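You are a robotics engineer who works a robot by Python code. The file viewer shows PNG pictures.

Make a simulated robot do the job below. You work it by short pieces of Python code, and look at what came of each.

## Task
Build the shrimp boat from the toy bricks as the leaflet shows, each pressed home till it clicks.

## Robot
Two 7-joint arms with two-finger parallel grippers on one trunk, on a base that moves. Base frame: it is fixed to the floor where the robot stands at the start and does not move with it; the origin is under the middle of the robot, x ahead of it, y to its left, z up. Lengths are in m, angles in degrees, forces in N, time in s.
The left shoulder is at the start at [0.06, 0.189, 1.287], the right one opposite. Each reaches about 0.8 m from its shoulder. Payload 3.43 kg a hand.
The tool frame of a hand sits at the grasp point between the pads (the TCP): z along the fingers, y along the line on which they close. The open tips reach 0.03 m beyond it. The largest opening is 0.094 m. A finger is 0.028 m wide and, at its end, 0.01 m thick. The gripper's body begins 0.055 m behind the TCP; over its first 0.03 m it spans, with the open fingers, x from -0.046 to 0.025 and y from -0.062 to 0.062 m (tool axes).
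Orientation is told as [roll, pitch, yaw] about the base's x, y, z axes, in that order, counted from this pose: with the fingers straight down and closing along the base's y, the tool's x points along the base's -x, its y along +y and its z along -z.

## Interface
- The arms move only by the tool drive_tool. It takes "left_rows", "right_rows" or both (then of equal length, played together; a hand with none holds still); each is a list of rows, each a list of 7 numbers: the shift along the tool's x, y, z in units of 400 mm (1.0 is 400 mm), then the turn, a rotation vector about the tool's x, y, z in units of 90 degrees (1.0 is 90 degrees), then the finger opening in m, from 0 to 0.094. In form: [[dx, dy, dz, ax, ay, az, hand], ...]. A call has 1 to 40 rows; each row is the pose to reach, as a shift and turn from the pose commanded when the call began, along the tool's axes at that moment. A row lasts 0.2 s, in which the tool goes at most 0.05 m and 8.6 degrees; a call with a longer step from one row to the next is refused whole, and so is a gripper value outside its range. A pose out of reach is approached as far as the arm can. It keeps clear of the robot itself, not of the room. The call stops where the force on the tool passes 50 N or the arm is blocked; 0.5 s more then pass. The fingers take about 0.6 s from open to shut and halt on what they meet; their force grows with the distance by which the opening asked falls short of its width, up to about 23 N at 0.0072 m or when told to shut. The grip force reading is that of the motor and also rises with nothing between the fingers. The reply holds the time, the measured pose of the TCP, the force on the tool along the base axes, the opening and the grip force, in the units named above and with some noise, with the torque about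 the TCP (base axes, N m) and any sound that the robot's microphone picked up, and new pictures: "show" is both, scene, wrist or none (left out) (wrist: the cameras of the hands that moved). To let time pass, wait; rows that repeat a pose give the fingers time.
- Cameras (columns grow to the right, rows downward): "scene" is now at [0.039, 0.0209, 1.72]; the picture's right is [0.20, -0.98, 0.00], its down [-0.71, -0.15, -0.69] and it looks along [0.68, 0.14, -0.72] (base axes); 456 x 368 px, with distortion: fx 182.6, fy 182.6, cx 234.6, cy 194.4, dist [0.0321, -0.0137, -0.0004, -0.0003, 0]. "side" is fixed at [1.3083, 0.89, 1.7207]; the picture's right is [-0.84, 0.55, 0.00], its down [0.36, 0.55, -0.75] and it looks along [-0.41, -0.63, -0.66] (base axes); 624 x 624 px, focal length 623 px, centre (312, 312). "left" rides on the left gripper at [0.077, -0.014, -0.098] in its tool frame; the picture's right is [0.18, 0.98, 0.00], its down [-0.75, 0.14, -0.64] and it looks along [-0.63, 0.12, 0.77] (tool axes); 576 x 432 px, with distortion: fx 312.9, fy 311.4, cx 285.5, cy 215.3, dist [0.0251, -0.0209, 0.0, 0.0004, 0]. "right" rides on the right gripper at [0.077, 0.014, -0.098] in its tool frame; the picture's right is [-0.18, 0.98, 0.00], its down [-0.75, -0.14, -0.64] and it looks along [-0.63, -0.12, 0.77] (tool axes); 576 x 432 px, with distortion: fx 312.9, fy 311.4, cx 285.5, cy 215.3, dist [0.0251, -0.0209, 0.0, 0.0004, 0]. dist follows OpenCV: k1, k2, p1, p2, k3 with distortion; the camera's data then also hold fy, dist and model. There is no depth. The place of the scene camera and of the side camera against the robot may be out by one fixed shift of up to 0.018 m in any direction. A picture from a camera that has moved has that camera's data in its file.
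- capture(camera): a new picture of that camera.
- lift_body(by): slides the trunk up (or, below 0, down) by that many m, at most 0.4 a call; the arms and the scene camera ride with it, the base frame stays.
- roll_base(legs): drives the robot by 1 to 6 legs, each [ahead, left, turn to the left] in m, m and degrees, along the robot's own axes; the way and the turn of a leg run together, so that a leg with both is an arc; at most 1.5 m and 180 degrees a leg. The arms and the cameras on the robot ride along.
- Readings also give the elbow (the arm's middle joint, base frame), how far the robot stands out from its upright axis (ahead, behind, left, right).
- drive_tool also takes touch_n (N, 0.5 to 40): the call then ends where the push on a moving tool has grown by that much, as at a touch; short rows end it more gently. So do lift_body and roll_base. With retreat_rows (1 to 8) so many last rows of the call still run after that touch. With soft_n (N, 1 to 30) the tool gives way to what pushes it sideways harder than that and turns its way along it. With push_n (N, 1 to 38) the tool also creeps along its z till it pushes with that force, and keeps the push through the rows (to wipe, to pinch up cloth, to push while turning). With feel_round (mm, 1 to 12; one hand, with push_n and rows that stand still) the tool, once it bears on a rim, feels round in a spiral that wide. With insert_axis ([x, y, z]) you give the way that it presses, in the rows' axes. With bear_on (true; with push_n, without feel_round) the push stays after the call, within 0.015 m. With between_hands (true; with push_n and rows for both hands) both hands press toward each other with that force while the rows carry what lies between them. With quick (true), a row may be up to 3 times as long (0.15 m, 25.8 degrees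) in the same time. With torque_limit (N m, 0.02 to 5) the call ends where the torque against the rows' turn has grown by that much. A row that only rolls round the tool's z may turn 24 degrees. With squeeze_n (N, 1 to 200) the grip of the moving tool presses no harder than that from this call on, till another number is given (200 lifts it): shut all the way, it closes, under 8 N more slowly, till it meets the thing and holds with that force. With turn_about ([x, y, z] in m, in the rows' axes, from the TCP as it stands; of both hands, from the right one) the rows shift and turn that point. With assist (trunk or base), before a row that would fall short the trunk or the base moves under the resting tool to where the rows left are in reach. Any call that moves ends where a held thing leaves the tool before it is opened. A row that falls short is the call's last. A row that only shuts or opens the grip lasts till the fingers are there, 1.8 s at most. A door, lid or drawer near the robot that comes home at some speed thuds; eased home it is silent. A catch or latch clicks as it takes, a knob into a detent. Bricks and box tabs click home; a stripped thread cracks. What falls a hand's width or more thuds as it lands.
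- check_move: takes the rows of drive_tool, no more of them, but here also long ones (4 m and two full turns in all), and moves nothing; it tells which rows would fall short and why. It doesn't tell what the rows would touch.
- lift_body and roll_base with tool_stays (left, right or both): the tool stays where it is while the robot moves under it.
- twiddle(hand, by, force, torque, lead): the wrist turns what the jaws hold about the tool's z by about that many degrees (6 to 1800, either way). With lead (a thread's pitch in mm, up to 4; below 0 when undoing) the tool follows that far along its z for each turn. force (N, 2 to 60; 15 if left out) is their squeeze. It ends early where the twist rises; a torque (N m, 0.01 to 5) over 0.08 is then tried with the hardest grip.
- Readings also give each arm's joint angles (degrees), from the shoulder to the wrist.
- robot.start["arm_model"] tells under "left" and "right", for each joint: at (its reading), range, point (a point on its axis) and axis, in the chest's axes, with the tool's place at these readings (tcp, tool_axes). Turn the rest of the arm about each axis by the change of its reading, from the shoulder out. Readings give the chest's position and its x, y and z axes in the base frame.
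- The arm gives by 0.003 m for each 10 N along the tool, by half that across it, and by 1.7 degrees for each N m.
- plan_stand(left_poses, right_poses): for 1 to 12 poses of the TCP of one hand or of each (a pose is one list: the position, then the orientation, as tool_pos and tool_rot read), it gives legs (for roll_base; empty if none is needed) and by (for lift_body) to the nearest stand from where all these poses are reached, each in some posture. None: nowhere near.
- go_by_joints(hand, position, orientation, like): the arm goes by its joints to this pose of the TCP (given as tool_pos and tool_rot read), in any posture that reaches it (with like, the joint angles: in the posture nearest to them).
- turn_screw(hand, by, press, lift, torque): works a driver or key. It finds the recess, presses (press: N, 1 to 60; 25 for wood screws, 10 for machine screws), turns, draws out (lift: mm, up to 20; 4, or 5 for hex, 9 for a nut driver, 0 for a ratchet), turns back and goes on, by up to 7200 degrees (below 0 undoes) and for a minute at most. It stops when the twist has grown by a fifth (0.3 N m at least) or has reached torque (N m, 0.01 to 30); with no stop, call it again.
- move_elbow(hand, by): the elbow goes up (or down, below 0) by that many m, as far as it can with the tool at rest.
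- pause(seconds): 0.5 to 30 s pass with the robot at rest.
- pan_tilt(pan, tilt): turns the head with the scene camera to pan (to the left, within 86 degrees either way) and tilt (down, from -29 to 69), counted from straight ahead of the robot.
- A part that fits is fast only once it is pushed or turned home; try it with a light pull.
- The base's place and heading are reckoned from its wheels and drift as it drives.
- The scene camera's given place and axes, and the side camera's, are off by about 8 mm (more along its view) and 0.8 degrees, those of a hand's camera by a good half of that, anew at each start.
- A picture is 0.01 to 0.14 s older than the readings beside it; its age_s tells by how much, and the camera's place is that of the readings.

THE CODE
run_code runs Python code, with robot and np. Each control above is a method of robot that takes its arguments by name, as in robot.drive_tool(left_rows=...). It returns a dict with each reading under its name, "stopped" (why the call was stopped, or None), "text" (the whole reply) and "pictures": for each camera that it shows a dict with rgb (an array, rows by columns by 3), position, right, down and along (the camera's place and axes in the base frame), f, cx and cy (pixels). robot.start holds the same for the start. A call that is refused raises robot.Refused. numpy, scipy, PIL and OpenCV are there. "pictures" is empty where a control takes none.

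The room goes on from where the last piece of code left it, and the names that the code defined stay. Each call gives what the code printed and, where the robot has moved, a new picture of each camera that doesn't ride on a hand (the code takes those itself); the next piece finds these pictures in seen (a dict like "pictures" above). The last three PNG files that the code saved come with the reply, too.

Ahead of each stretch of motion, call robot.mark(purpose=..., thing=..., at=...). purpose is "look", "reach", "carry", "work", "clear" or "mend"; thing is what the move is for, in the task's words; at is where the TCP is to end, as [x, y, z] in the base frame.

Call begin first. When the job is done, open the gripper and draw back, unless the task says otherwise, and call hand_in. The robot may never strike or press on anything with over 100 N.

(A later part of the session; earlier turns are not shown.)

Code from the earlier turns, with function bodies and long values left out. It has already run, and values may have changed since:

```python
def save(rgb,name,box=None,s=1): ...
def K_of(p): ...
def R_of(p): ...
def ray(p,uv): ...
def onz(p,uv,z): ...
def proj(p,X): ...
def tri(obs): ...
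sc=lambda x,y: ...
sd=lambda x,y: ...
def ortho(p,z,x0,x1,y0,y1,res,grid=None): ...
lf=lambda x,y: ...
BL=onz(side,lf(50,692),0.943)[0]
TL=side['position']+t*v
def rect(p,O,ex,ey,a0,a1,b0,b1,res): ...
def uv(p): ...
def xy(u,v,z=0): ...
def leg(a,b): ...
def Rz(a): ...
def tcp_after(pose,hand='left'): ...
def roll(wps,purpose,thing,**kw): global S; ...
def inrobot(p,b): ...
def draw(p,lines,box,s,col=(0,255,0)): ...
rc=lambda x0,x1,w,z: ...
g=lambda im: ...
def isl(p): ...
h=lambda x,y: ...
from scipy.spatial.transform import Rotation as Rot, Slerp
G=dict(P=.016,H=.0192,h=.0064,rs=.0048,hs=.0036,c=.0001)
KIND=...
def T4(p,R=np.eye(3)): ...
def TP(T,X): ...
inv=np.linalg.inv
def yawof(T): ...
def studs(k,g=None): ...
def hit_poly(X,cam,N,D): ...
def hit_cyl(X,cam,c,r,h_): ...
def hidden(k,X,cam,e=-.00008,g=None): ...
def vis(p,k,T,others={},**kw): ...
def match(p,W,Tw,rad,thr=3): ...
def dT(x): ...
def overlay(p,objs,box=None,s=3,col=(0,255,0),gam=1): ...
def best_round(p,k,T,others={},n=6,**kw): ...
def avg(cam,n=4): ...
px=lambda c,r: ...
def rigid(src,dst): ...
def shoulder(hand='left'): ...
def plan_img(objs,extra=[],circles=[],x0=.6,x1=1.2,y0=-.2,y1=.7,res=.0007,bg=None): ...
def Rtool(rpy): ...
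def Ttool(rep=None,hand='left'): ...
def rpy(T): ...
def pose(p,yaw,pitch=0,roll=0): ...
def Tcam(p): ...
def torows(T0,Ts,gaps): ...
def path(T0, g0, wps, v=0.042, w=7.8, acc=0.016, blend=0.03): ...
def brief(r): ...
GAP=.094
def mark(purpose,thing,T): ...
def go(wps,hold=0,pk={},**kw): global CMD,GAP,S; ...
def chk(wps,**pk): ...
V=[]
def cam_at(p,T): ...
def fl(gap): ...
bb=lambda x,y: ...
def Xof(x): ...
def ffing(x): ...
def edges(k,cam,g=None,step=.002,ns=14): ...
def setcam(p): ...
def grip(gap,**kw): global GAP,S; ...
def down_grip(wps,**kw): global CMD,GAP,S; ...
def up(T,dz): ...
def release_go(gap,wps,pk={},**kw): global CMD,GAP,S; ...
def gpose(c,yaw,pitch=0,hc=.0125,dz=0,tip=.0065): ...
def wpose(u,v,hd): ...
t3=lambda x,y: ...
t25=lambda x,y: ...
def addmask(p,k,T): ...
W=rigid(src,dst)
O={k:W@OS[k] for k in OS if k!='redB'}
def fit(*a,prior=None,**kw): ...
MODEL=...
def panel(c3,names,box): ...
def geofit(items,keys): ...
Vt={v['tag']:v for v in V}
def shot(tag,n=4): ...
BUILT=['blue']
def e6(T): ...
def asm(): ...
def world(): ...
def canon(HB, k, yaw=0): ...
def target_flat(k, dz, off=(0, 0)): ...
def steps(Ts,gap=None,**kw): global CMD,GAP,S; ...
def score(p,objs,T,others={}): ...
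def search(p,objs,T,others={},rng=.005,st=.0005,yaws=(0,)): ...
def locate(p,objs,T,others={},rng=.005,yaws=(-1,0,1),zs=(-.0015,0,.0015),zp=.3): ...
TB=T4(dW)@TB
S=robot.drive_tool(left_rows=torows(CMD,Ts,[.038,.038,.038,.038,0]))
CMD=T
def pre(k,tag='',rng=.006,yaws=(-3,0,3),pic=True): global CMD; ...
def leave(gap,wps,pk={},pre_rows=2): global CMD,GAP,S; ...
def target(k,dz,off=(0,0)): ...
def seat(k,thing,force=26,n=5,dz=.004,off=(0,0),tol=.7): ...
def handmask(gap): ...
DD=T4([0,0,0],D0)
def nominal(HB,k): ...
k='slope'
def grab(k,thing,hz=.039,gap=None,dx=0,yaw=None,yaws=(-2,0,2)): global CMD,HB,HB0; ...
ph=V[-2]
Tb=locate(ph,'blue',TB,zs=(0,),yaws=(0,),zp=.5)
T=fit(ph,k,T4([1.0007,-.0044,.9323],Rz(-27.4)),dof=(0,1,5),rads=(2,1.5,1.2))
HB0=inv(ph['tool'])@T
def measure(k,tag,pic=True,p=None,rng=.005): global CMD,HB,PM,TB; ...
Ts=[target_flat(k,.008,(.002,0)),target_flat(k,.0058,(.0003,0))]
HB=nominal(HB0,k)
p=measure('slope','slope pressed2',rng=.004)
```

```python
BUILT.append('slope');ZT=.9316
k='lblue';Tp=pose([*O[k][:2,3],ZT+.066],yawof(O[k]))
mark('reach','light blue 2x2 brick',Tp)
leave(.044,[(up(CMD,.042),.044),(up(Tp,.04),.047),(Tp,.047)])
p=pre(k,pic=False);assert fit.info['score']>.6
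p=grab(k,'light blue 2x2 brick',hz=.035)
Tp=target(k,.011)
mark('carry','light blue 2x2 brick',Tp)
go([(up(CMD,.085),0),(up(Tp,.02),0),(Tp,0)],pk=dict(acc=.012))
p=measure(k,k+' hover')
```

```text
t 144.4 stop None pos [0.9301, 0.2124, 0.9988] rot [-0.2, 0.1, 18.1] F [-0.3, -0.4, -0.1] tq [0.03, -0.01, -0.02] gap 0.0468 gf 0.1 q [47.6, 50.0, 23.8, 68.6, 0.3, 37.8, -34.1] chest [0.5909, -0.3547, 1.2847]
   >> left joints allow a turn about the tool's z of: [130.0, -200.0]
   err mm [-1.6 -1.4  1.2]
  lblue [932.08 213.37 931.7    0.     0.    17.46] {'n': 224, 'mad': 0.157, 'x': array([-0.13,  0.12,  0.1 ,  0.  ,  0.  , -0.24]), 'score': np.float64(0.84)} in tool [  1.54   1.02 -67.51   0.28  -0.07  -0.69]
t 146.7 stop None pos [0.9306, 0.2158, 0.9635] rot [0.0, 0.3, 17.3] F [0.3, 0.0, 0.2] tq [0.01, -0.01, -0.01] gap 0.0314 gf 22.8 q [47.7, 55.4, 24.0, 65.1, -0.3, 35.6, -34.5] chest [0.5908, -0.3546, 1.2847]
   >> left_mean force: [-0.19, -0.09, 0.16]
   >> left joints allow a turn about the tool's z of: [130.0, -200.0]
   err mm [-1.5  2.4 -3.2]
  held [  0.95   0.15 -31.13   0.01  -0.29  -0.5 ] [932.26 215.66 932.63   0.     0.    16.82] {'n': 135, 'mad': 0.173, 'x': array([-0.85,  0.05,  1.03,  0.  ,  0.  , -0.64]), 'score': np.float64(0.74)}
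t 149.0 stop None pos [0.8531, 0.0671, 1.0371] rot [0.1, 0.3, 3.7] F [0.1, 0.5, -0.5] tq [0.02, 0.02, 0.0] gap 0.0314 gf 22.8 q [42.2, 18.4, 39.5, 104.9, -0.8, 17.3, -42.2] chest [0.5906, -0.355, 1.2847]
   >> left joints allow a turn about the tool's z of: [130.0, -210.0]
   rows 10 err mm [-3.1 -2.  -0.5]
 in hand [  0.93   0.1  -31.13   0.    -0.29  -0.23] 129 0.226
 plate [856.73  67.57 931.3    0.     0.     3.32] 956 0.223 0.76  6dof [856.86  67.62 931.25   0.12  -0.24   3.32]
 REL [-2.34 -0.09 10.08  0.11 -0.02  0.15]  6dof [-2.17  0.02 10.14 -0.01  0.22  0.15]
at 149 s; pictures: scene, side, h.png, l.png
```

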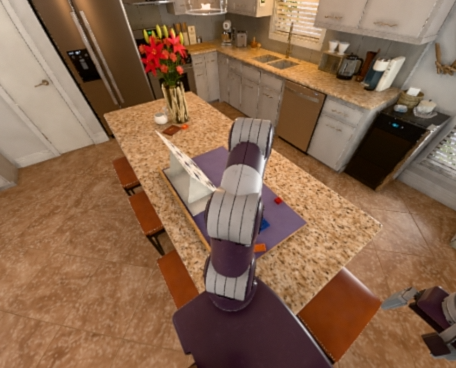

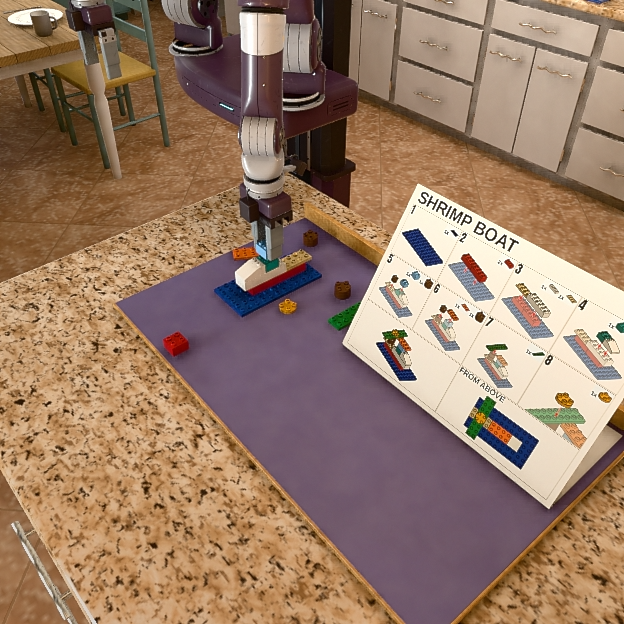

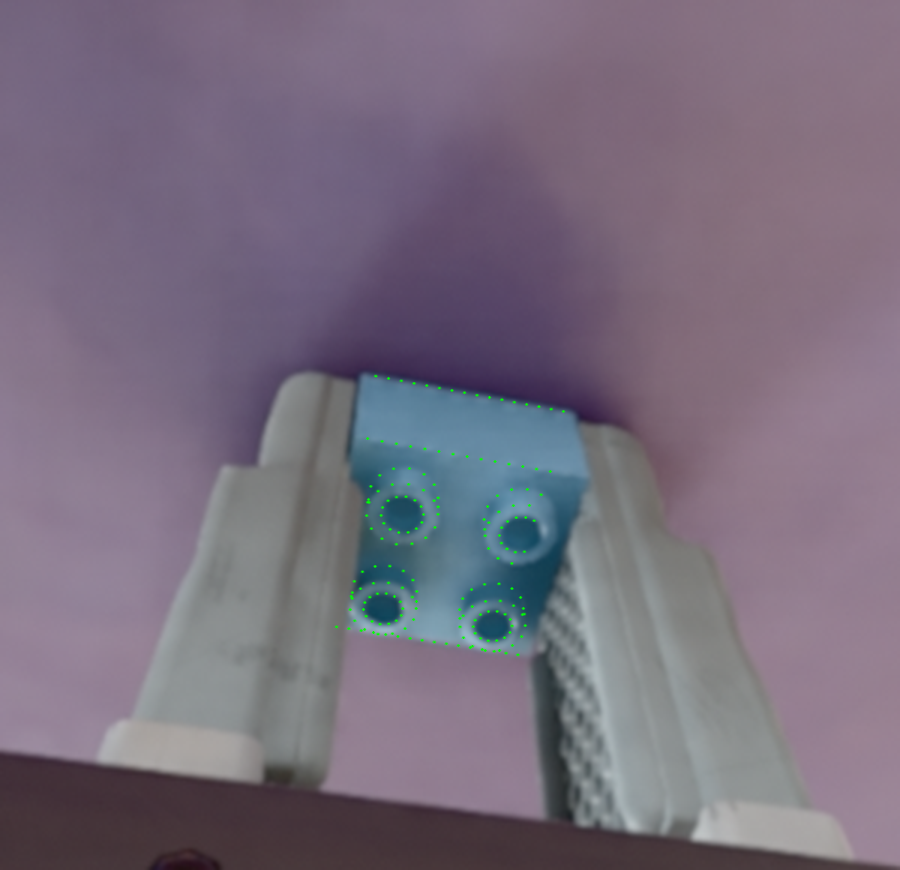

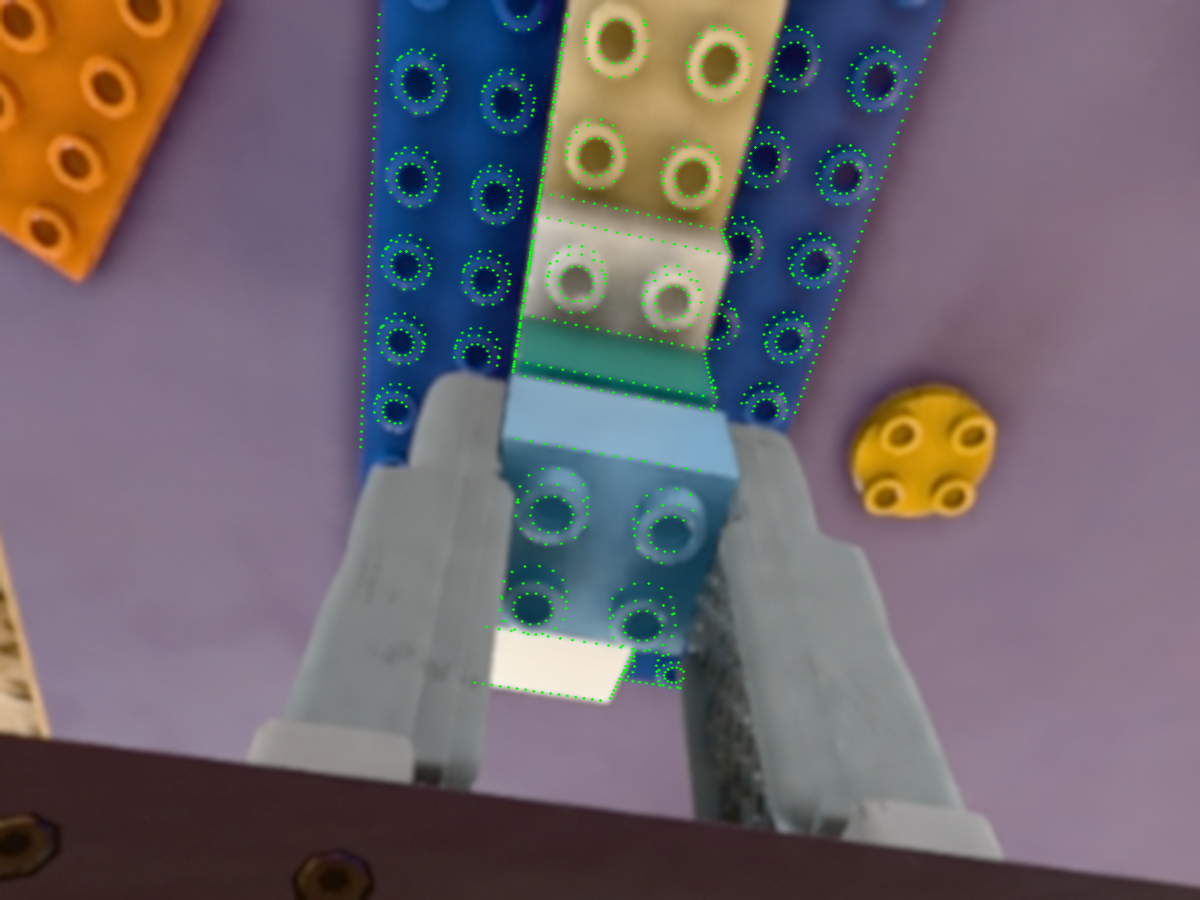

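```python
p=seat('lblue','light blue 2x2 brick',force=21,dz=.0047)
```

```text
t 150.0 stop None pos [0.8563, 0.0693, 1.0333] rot [0.1, 0.2, 3.7] F [-0.7, 0.7, -0.4] tq [0.03, 0.02, -0.01] gap 0.0314 gf 23.0 q [41.8, 19.6, 39.6, 103.8, -0.8, 17.1, -41.7] chest [0.5904, -0.3552, 1.2847]
   >> left joints allow a turn about the tool's z of: [130.0, -210.0]
 in hand [  0.93   0.08 -31.13   0.    -0.29  -0.21] 129 0.239
 plate [857.11  69.15 931.68   0.     0.     3.33] 966 0.216 0.77  6dof [857.18  69.18 931.7    0.06  -0.13   3.32]
 REL [ 1.6   0.14  5.25  0.12 -0.06  0.18]  6dof [1.69 0.2  5.23 0.06 0.08 0.19]
NOT PRESSED
 in hand [  0.93   0.08 -31.13   0.    -0.29  -0.21] 129 0.239
 plate [857.11  69.15 931.67   0.     0.     3.33] 965 0.21 0.77  6dof [857.18  69.18 931.69   0.07  -0.13   3.32]
 REL [ 1.6   0.14  5.26  0.12 -0.06  0.19]  6dof [1.69 0.2  5.23 0.06 0.07 0.19]
at 150 s; pictures: scene, side, l.png
```

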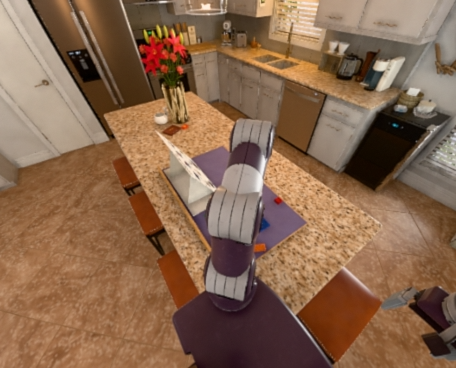

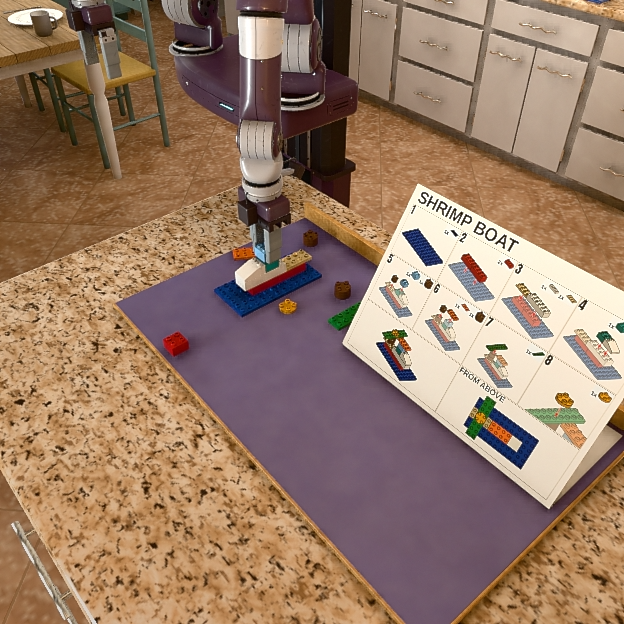

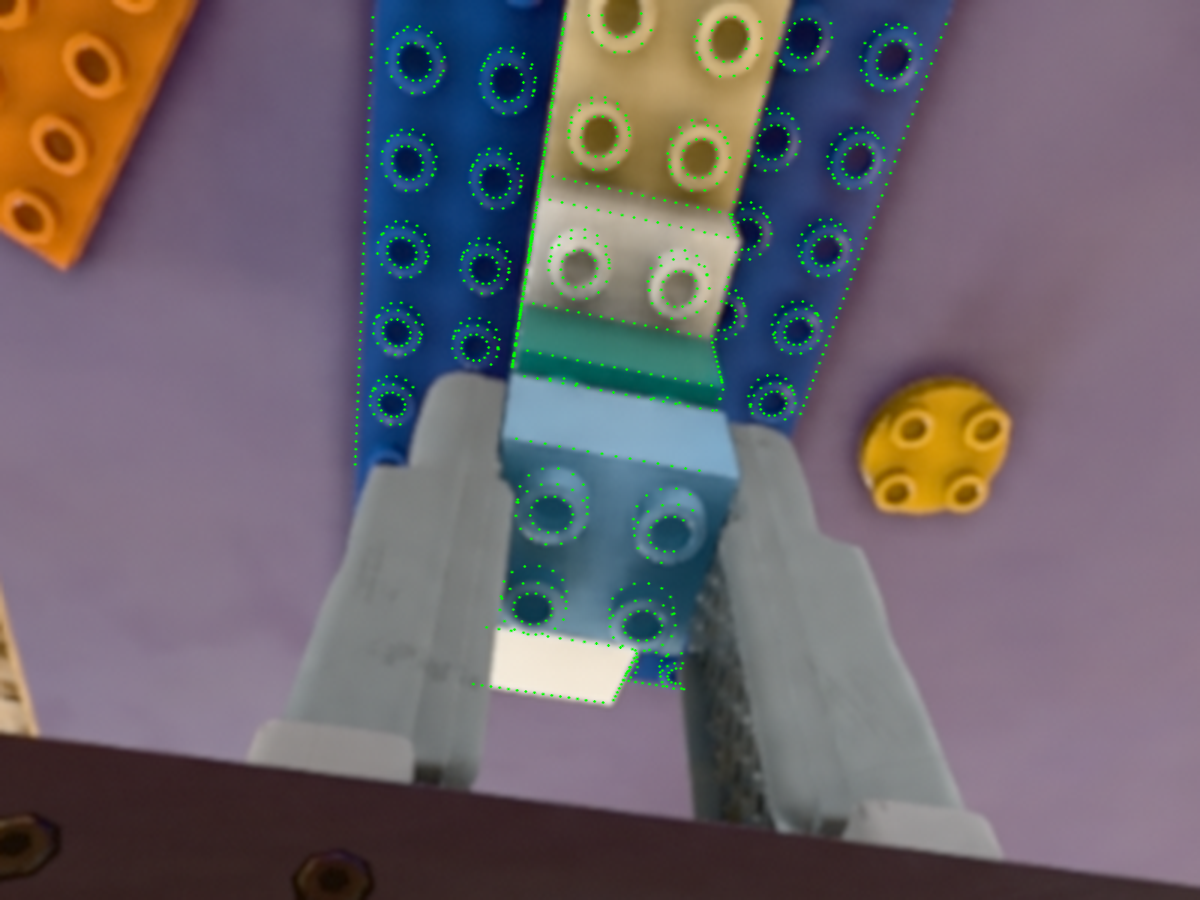

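```python
def seat(k,thing,force=21,n=5,dz=.0045,off=(0,0),tol=.7,tries=3):
    p=V[-1];mark('work',thing,target_flat(k,0))
    good=lambda r:r[2]<5.8 and abs(r[0])<tol and abs(r[1])<tol and abs(r[5])<1.5
    for i in range(tries):
        r=p['rel']
        if good(r): break
        if i and (max(abs(r[:2]))>3 or S['left_contact_force'][2]>8): break
        z0=r[2]/1000;steps(([target_flat(k,.008,off)] if z0>.0095 else [])+[target_flat(k,.0053,off),target_flat(k,dz,off)])
        p=measure(k,k+' seat',pic=False,rng=.003)
    if good(p['rel']):
        steps([CMD]*n,push_n=force);p=measure(k,k+' pressed',rng=.004)
    else:
        print('NOT PRESSED');measure(k,'',p=p)
    return p
p=seat('lblue','light blue 2x2 brick',force=21)
```

```text
t 150.7 stop None pos [0.855, 0.0675, 1.0315] rot [0.1, 0.2, 3.7] F [0.3, -0.2, -0.1] tq [-0.01, -0.01, -0.01] gap 0.0314 gf 23.0 q [41.9, 19.4, 39.8, 104.2, -0.8, 16.6, -41.8] chest [0.5904, -0.3552, 1.2847]
   >> left joints allow a turn about the tool's z of: [130.0, -210.0]
 in hand [  0.93   0.08 -31.13   0.    -0.29  -0.19] 132 0.221
 plate [857.04  68.64 932.26   0.     0.     3.33] 950 0.247 0.75  6dof [857.19  68.65 932.27   0.03  -0.31   3.3 ]
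 REL [-0.42 -0.95  4.42  0.11 -0.1   0.17]  6dof [-0.21 -0.92  4.42  0.08  0.2   0.2 ]
t 151.4 stop None pos [0.8551, 0.0696, 1.0307] rot [0.1, 0.3, 3.2] F [0.6, -0.1, 0.5] tq [-0.03, 0.03, 0.0] gap 0.0314 gf 22.9 q [42.0, 19.5, 39.7, 104.0, -0.8, 16.8, -42.4] chest [0.5905, -0.3551, 1.2847]
   >> left joints allow a turn about the tool's z of: [130.0, -210.0]
 in hand [  0.93   0.08 -31.13   0.    -0.29  -0.18] 132 0.226
 plate [856.58  68.59 931.07   0.     0.     3.38] 872 0.209 0.77  6dof [856.72  68.59 931.08   0.    -0.26   3.36]
 REL [-0.17  0.08  4.92  0.04 -0.07 -0.34]  6dof [ 0.01  0.1   4.91  0.03  0.2  -0.32]
t 152.7 stop None pos [0.8551, 0.0676, 1.0267] rot [0.3, 0.2, 3.2] F [-2.0, -1.1, 19.7] tq [-0.06, 0.11, 0.06] gap 0.0314 gf 23.2 q [41.9, 20.8, 40.0, 103.1, -1.1, 16.1, -42.0] chest [0.5892, -0.3571, 1.2853]
   >> left_mean force: [-0.58, -0.77, 12.67]
   >> left joints allow a turn about the tool's z of: [130.0, -210.0]
   >> heard: click
 in hand [  0.96   0.08 -31.13   0.    -0.29  -0.26] 131 0.2
 plate [856.05  68.   932.31   0.     0.     3.27] 930 0.246 0.76  6dof [856.17  68.02 932.36   0.04  -0.25   3.25]
 REL [ 0.27  0.19 -0.64  0.29 -0.07 -0.31]  6dof [ 0.43  0.23 -0.69  0.24  0.18 -0.3 ]
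at 153 s; pictures: scene, side, l.png
```

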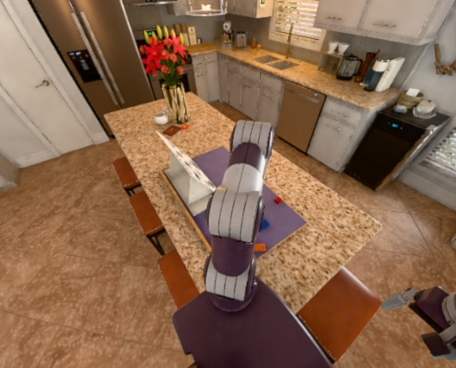

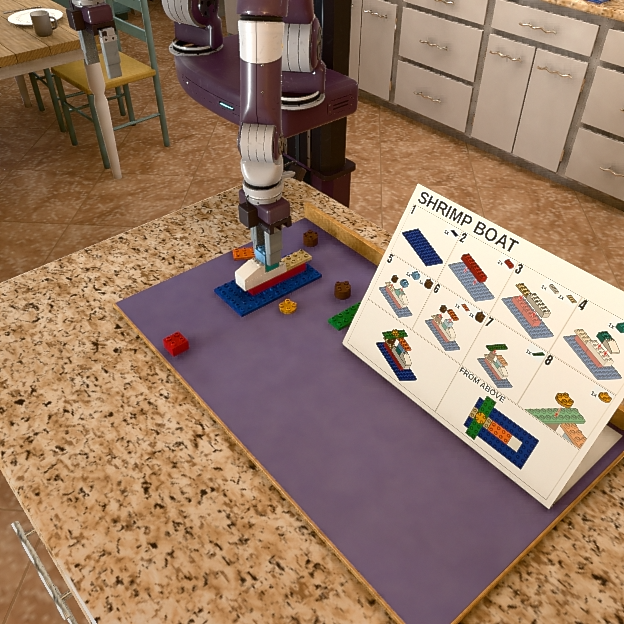

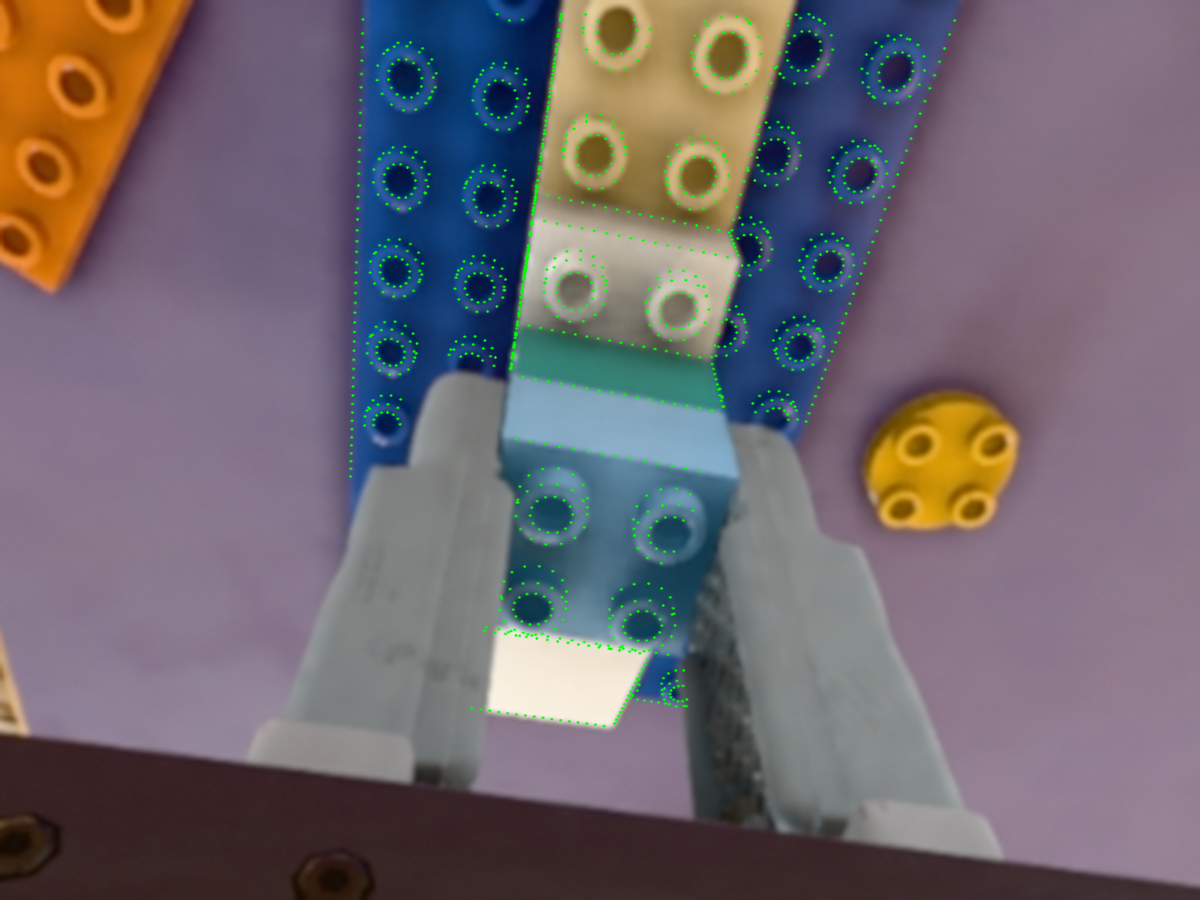

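```python
BUILT.append('lblue')
pa=Vt['arrive'];pa=setcam(dict(pa));print('leaflet corner/base',onz(pa,[t25(1307,313),t25(1438,125)],ZT+.002),'by side',TP(W,np.array([BL,TL])))
k='brownB';O[k]=T4([.7575,.177,ZT],Rz(-28));Tp=pose([*O[k][:2,3],ZT+.068],-28)
mark('reach','brown round brick',Tp)
leave(.044,[(up(CMD,.044),.044),(up(Tp,.06),.047),(Tp,.047)])
p=pre(k,yaws=(-8,-4,0,4,8))
```

```text
leaflet corner/base [[0.8427 0.2863 0.9336]
 [0.7653 0.28   0.9336]] by side [[0.8391 0.2844 0.9302]
 [0.6855 0.2743 1.1958]]
t 155.2 stop None pos [0.7554, 0.1773, 1.0015] rot [-0.4, 0.0, -27.9] F [0.6, 0.2, -0.2] tq [0.0, 0.01, -0.01] gap 0.0473 gf 0.0 q [66.2, 30.2, 37.3, 93.5, 0.1, 19.3, -98.7] chest [0.59, -0.3546, 1.2845]
   >> left joints allow a turn about the tool's z of: [70.0, -270.0]
   err mm [-2.1  0.3  1.9]
  brownB [757.67 176.47 929.8    0.     0.   -28.16] {'n': 171, 'mad': 0.324, 'x': array([ 0.84, -0.15, -1.8 ,  0.  ,  0.  , -0.16]), 'score': np.float64(0.59)} in tool [  2.26   1.09 -71.12   0.44   0.02  -0.3 ]
at 155 s; pictures: scene, side, l.png
```

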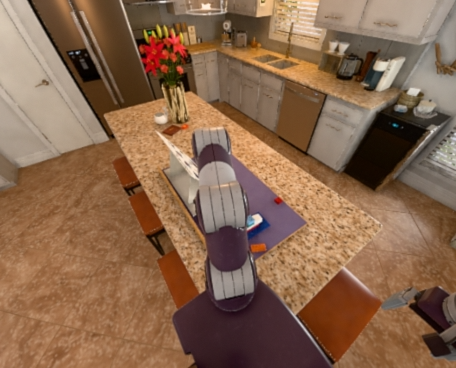

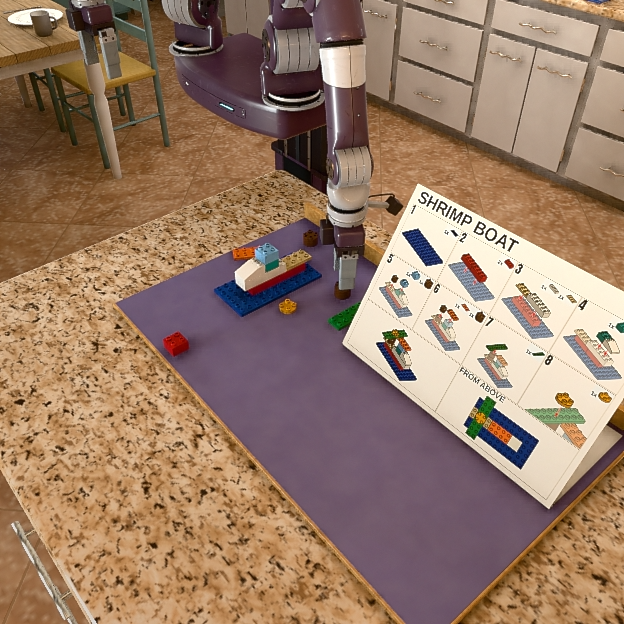

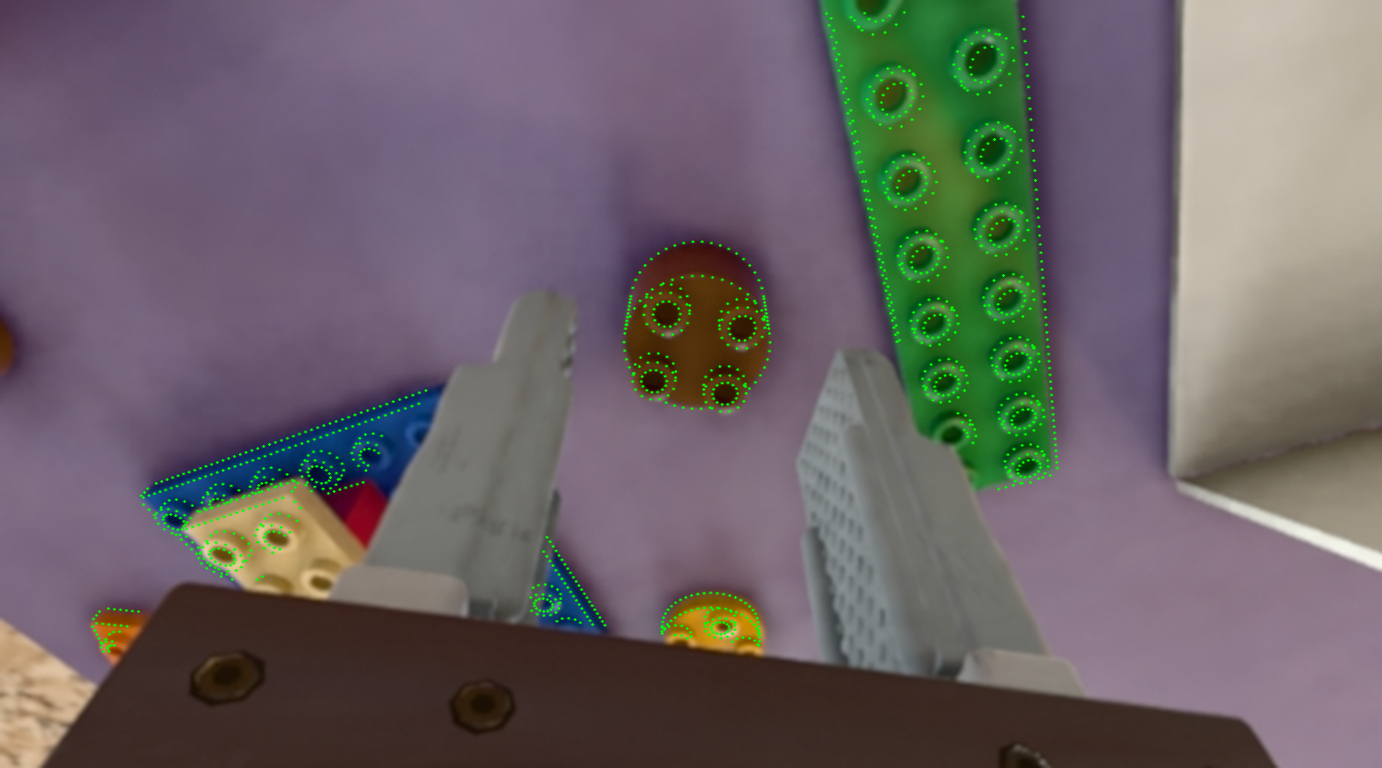

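```python
pB=p
Tg_=locate(p,'green',T4([*O['green'][:2,3],ZT],O['green'][:3,:3]),zs=(0,),zp=.5);print('green',e6(Tg_),fit.info);O['green']=Tg_
t24=lambda x,y:(x/2.4-.5,y/2.4-.5)
LE=onz(p,[t24(1183,2),t24(1171,470)],Tg_[2,3]+.002);print('leaflet base edge',LE,TP(inv(Tg_),LE))
O[k]=fit(p,k,T4([O[k][0,3]-.0007,O[k][1,3]+.0002,Tg_[2,3]],O[k][:3,:3]),rads=(2,1.5,1.2));print(e6(O[k]))
def grab(k,thing,hz=.039,gap=None,dx=0,yaw=None,yaws=(-2,0,2),zp=1.5):
    global HB,CMD,HB0
    yaw=yawof(O[k]) if yaw is None else yaw
    Tg=pose(TP(O[k],[dx,0,0])+[0,0,hz],yaw);mark('reach',thing,Tg)
    top=G[KIND[k][2]]+.036-hz;wp=[(Tg,gap or GAP)]
    if CMD[2,3]-Tg[2,3]>top+.004 and np.linalg.norm((CMD-Tg)[:2,3])>.002: wp=[(up(Tg,top),gap or GAP)]+wp
    down_grip(wp)
    p=shot(k+' held');CMD=p['tool'].copy()
    T=locate(p,k,T4([*O[k][:2,3],ZT],O[k][:3,:3]),rng=.004,zs=(0,),yaws=yaws,zp=zp);HB=inv(CMD)@T;HB0=HB.copy();print('  held',e6(DD@HB),e6(T),fit.info)
    save(overlay(p,{k:T},(140,0,440,290),3,gam=.6),'h.png')
    assert .027<S['left_finger_gap']<.034 and S['stopped'] is None
    return p
p=grab(k,'brown round brick',hz=.036,yaws=(-6,-3,0,3,6),zp=6)
Tp=target(k,.011);print(rpy(Tp))
mark('carry','brown round brick',Tp)
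go([(up(CMD,.055),0),(up(Tp,.015),0),(Tp,0)],pk=dict(acc=.012,blend=.02))
p=measure(k,k+' hover')
```

```text
green [762.39 234.53 931.47   0.     0.     3.63] {'n': 474, 'mad': 0.161, 'x': array([-0.06,  0.14, -0.13,  0.  ,  0.  ,  0.04]), 'score': np.float64(0.81)}
leaflet base edge [[0.7252 0.2774 0.9335]
 [0.8374 0.2855 0.9335]] [[-0.0344  0.0451  0.002 ]
 [ 0.0781  0.0461  0.002 ]]
[756.89 176.72 931.47   0.     0.   -28.16]
t 157.3 stop None pos [0.757, 0.1771, 0.966] rot [0.1, -0.1, -28.2] F [0.6, -0.8, 0.6] tq [-0.01, -0.01, 0.0] gap 0.0304 gf 22.8 q [66.0, 35.6, 38.9, 90.1, 0.5, 15.1, -99.1] chest [0.59, -0.3547, 1.2845]
   >> left_mean force: [0.1, 0.13, -0.15]
   >> left joints allow a turn about the tool's z of: [70.0, -270.0]
   err mm [ 0.1  0.4 -1.5]
  held [ -0.19   0.2  -33.65  -0.14   0.08  -0.04] [758.44 176.63 931.6    0.     0.   -28.27] {'n': 121, 'mad': 0.378, 'x': array([ 0.08, -0.06, -0.  ,  0.  ,  0.  , -0.11]), 'score': np.float64(0.5)}
[ 0.1429 -0.0823  3.3064]
t 159.6 stop None pos [0.7931, 0.0657, 1.0086] rot [0.3, 0.0, 3.3] F [0.6, 0.2, 0.2] tq [-0.03, 0.02, -0.02] gap 0.0304 gf 23.4 q [50.6, 18.0, 44.9, 109.9, -2.2, 7.1, -49.5] chest [0.5903, -0.355, 1.2845]
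   >> left joints allow a turn about the tool's z of: [280.0, -220.0]
   rows 9 err mm [ 0.8  1.6 -0.4]
 in hand [ -0.24   0.17 -33.65   0.     0.08   0.55] 113 0.331
 plate [857.91  68.78 931.74   0.     0.     3.34] 695 0.241 0.72  6dof [858.03  68.87 932.     0.13  -0.27   3.37]
 REL [ 0.87 -0.44 10.9   0.32  0.2   0.52]  6dof [ 0.95 -0.38 10.93  0.18  0.47  0.49]
at 160 s; pictures: scene, side, h.png, l.png
```

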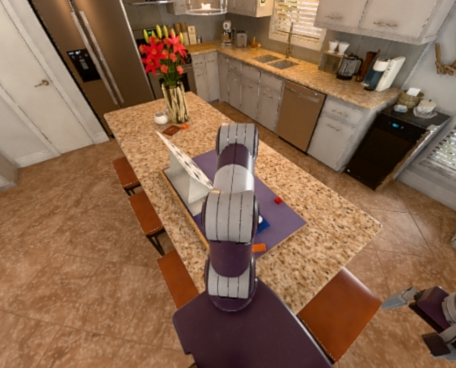

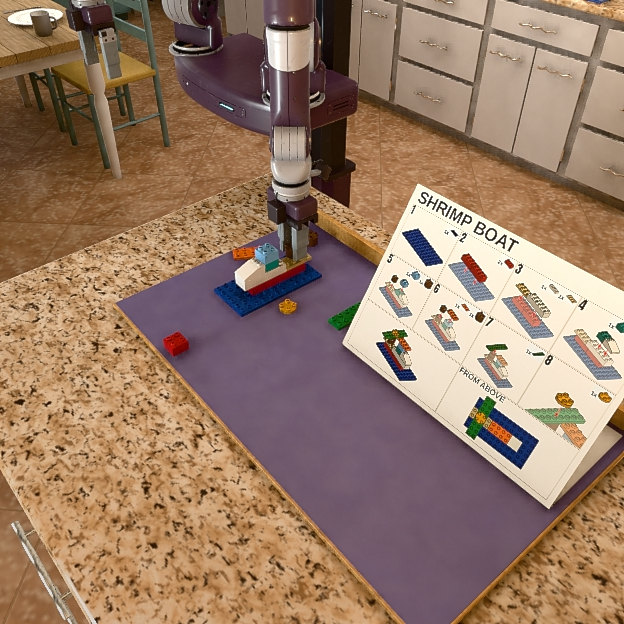

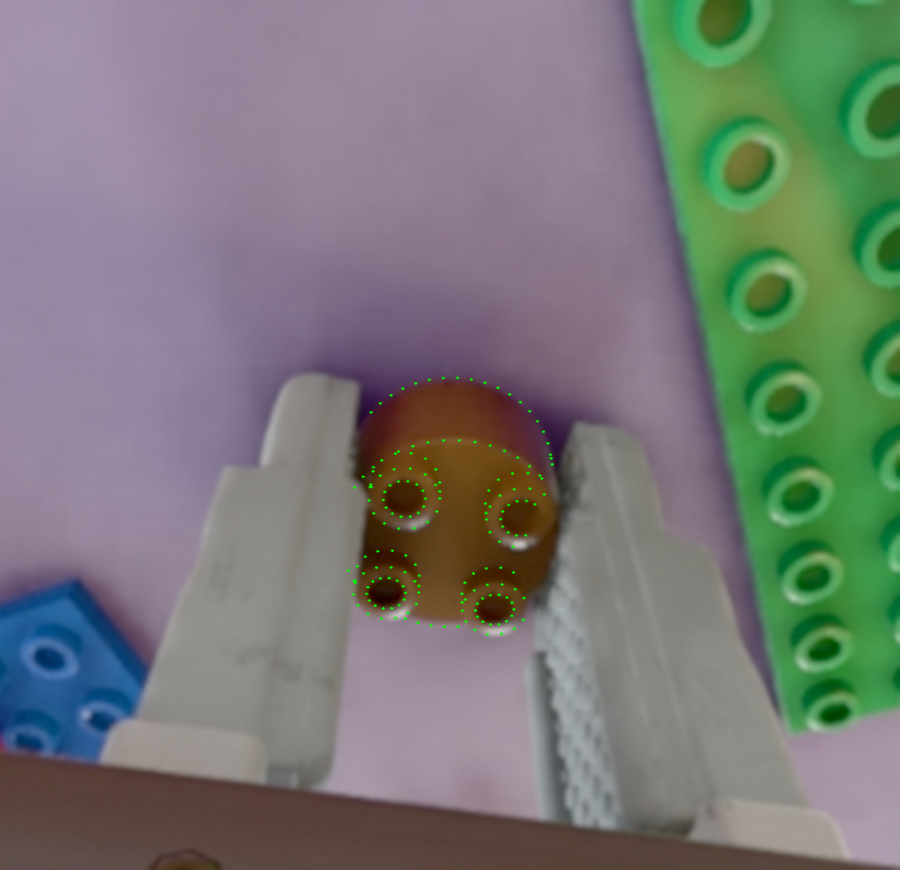

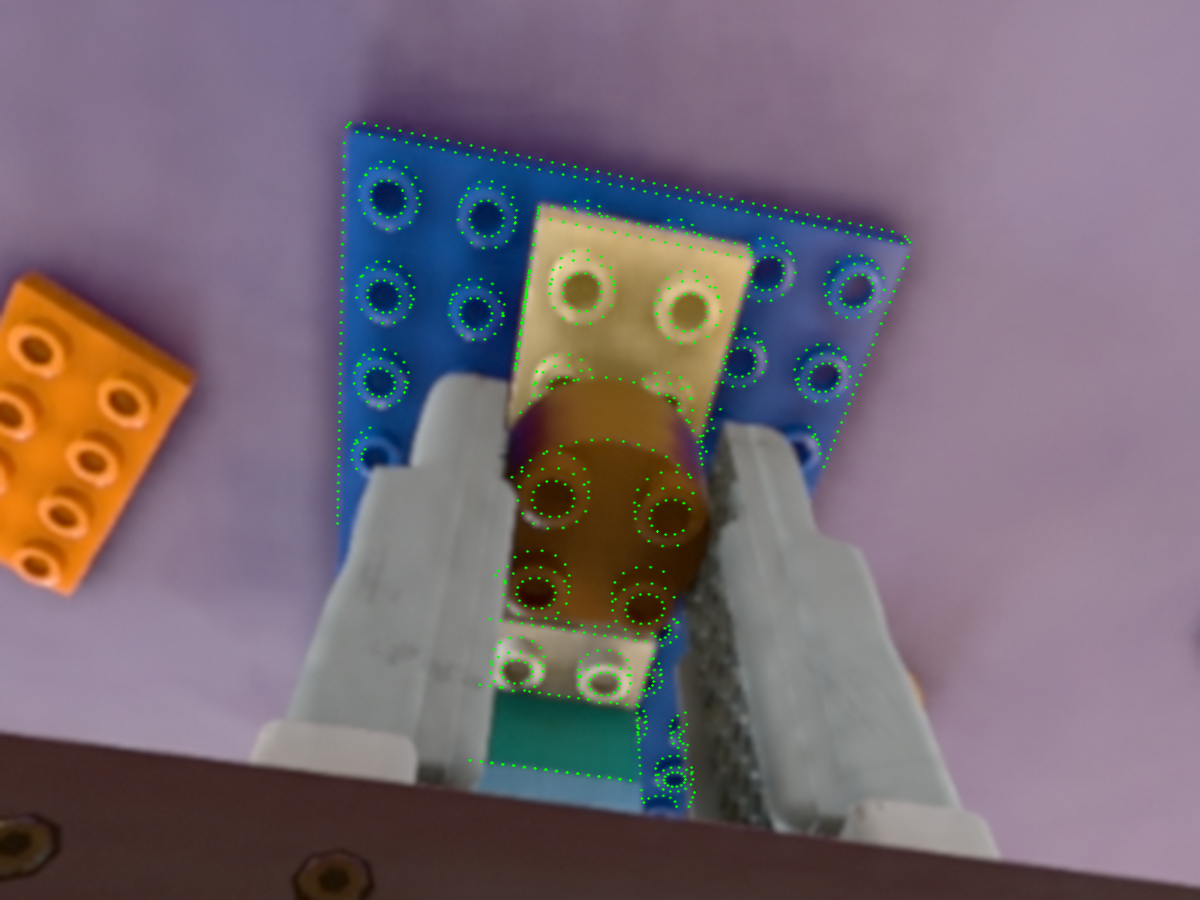

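```python
p=seat('brownB','brown round brick',force=21)
```

```text
t 160.6 stop None pos [0.7926, 0.0646, 1.0018] rot [0.2, 0.2, 2.7] F [0.0, 0.9, 0.8] tq [0.0, 0.0, 0.01] gap 0.0304 gf 23.2 q [50.9, 19.1, 45.4, 109.1, -2.6, 6.3, -50.0] chest [0.5902, -0.3551, 1.2845]
   >> left joints allow a turn about the tool's z of: [280.0, -220.0]
 in hand [ -0.19   0.15 -33.65   0.     0.08   0.52] 106 0.376
 plate [857.01  67.86 931.02   0.     0.     3.24] 638 0.235 0.69  6dof [857.12  67.83 931.28  -0.04  -0.26   3.22]
 REL [-0.61  0.28  5.07  0.23  0.22 -0.02]  6dof [-0.55  0.27  5.11  0.27  0.48 -0.  ]
t 161.8 stop None pos [0.7921, 0.0642, 0.9971] rot [0.4, -0.1, 2.7] F [-1.4, 0.2, 20.3] tq [-0.11, 0.04, 0.02] gap 0.0304 gf 22.6 q [51.0, 20.4, 45.6, 108.2, -2.3, 5.6, -50.3] chest [0.5906, -0.3562, 1.2858]
   >> left_mean force: [-1.07, 0.49, 13.44]
   >> left joints allow a turn about the tool's z of: [280.0, -360.0]
   >> heard: click
 in hand [ -0.29   0.09 -33.65   0.     0.08   0.29] 101 0.346
 plate [855.83  68.55 931.24   0.     0.     3.13] 629 0.262 0.71  6dof [855.94  68.55 931.46  -0.01  -0.24   3.13]
 REL [ 0.03  0.18 -0.07  0.36  0.1  -0.07]  6dof [ 0.05  0.17 -0.02  0.36  0.34 -0.06]
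at 162 s; pictures: scene, side, l.png
```

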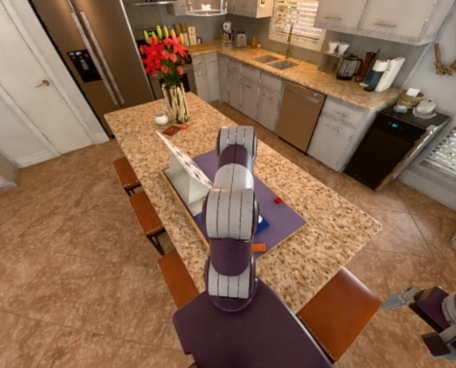

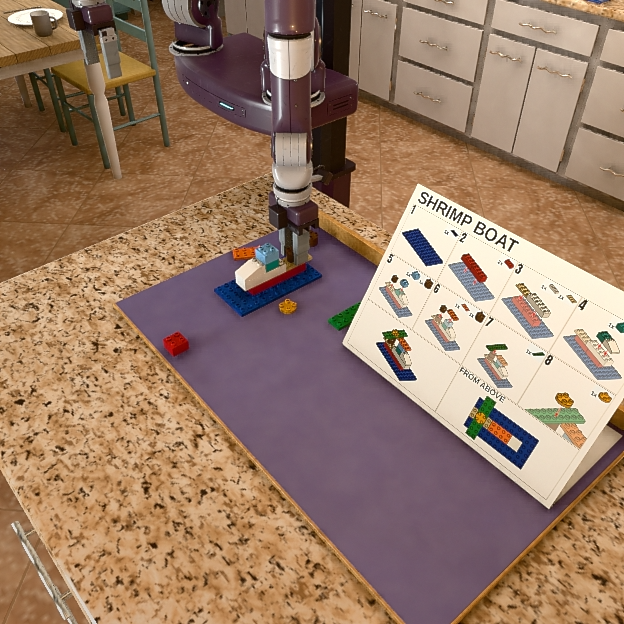

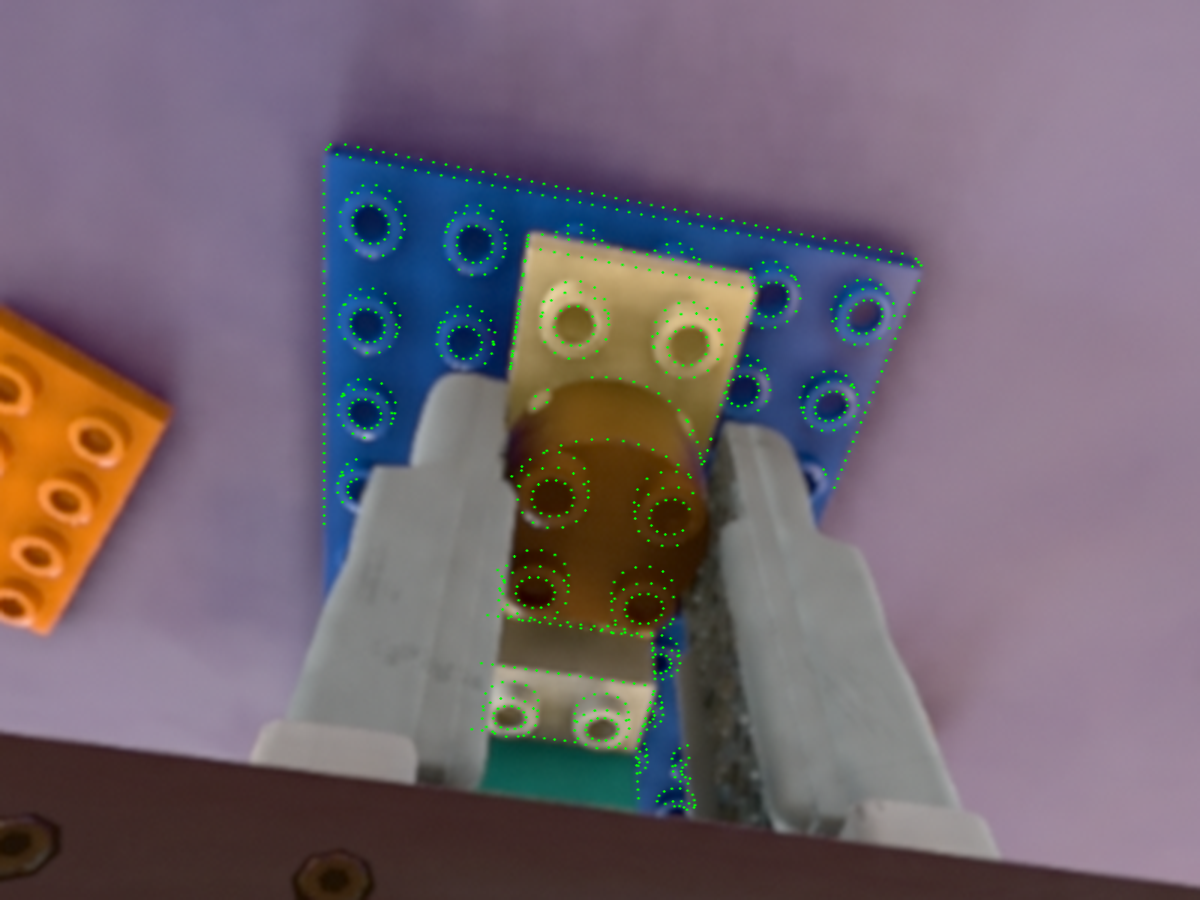

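```python
BUILT.append('brownB')
def boxpts(x0,x1,y0,y1,z0,z1,st=.005):
    A=[np.linspace(a,b,max(2,int(abs(b-a)/st)+1)) for a,b in((x0,x1),(y0,y1),(z0,z1))];P=np.stack(np.meshgrid(*A,indexing='ij'),-1)
    m=np.ones(P.shape[:3],bool);m[1:-1,1:-1,1:-1]=False;return P[m]
def handpts(gap):
    gap=max(gap,.031);D={}
    D['finger']=np.vstack([boxpts(-.0145,.0145,s*gap/2,s*(gap/2+t),z0,z1) for s in(-1,1) for t,z0,z1 in((.011,.006,.03),(.018,-.055,.006))])
    D['body']=np.vstack([boxpts(-.027,.027,-.062,.062,-.11,-.055),boxpts(-.048,0,-.03,.03,-.11,-.055)])
    t=np.arange(48)*np.pi/24;D['wrist']=np.vstack([np.c_[.045*np.cos(t),.045*np.sin(t),0*t+z] for z in np.arange(-.245,-.1,.006)])
    D['cam']=boxpts(.06,.108,-.037,.008,-.135,-.085);return D
LT=T4(LE[1]-[0,0,.002],Rz(4.0));LT[:3,3]=TP(LT,[.004,0,0])  # leaflet frame: origin at its near bottom front corner
def dbox(P,lo,hi): 
    d=np.maximum(np.array(lo)-P,P-np.array(hi));return np.linalg.norm(np.maximum(d,0),axis=1)+np.minimum(d.max(1),0)
LB=LT@T4([0,0,0],Rot.from_euler('y',-30,degrees=True).as_matrix())
def clear(Ts,gs,held=None,skip=(),verbose=True):
    res={};TT=[];GG=[]
    for i in range(len(Ts)):
        TT.append(Ts[i]);GG.append(gs[i])
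        if i+1<len(Ts):
            for f in(.33,.67): TT.append(T4((1-f)*Ts[i][:3,3]+f*Ts[i+1][:3,3],Rot.from_matrix([Ts[i][:3,:3],Ts[i+1][:3,:3]]).mean([1-f,f]).as_matrix()));GG.append(gs[i])
    Wd={k:T for k,T in world().items() if k!=held and k not in skip}
    for i,(T,g_) in enumerate(zip(TT,GG)):
        D=handpts(g_)
        if held: n,m,hh,_=KIND[held];D['held']=TP(HB,boxpts(-n*.008,n*.008,-m*.008,m*.008,0,G[hh]+.0045))
        for part,P in D.items():
            X=TP(T,P);ds={'leaflet':min(dbox(TP(inv(LB),X),[-.005,0,0],[0,.43,.31]).min(),dbox(TP(inv(LT),X),[-.21,0,0],[0,.43,.003]).min()),'rim':dbox(TP(inv(LT),X),[-.235,-.36,0],[-.2,.45,.055]).min()}
            for k,Tk in Wd.items():
                n,m,hh,_=KIND[k];ds[k]=dbox(TP(inv(Tk),X),[-n*.008,-m*.008,0],[n*.008,m*.008,G[hh]+.0045]).min()
            for o,d in ds.items():
                if d<res.get((part,o),(9,0))[0]: res[(part,o)]=(d,i/3)
    out=sorted(res.items(),key=lambda a:a[1][0])[:6]
    if verbose: print('  clearance',[(a,b,round(d*1000,1),round(i,1)) for (a,b),(d,i) in out],'of',len(Ts))
    return res
def test(wp,gap=None,held=None,skip=(),T0=None,**pk):
    T0=CMD if T0 is None else T0
    Ts,gs=path(T0,GAP if gap is None else gap,wp,**pk);r=clear(Ts,gs,held,skip)
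    print(' ',robot.check_move(left_rows=torows(CMD,Ts,gs)[:40])['text']);return r
O['orange']=locate(PM,'orange',O['orange'],zs=(0,),zp=1.);print(e6(O['orange']),fit.info)
k='orange';Tp=pose([*O[k][:2,3],ZT+.058],yawof(O[k]))
wpO=[(up(CMD,.042),.044),(pose([.80,-.01,ZT+.108],-12),.046),(up(Tp,.025),.046),(Tp,.046)]
test(wpO+[(up(Tp,-.027),.046)],gap=.044,blend=.02,skip=('tan',))
O['brownA']=T4([.001,.003,0])@O['brownA'];print(e6(O['brownA']))
for yw in (14.5,-75.5,104.5):
    print(yw,robot.check_move(left_rows=torows(CMD,[pose([*O['brownA'][:2,3],ZT+z],yw) for z in(.09,.036)],[.046]*2))['text'])
save(draw(pB,[TP(LB,rc(0,0,0,0)[:1].tolist()+[[0,0,.05],[0,0,.09]]),TP(LT,[[0,0,.002],[-.05,0,.002],[-.11,0,.002]])],(300,0,576,300),3),'a.png')
```

```text
[836.85 -37.74 931.76   0.     0.   -25.13] {'n': 370, 'mad': 0.216, 'x': array([-0.15,  0.08,  0.36,  0.  ,  0.  ,  0.11]), 'score': np.float64(0.85)}
  clearance [('finger', 'brownB', np.float64(5.8), 0.3), ('finger', 'orange', np.float64(7.0), 7.0), ('finger', 'redB', np.float64(16.2), 0.0), ('finger', 'white', np.float64(18.1), 0.0), ('finger', 'blue', np.float64(20.2), 8.0), ('body', 'lblue', np.float64(21.9), 8.0)] of 9
  every row is in reach
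[702.88   2.34 931.4    0.     0.    14.59]
14.5 every row is in reach
-75.5 every row is in reach
104.5 every row is in reach
at 162 s; pictures: scene, side, a.png
```

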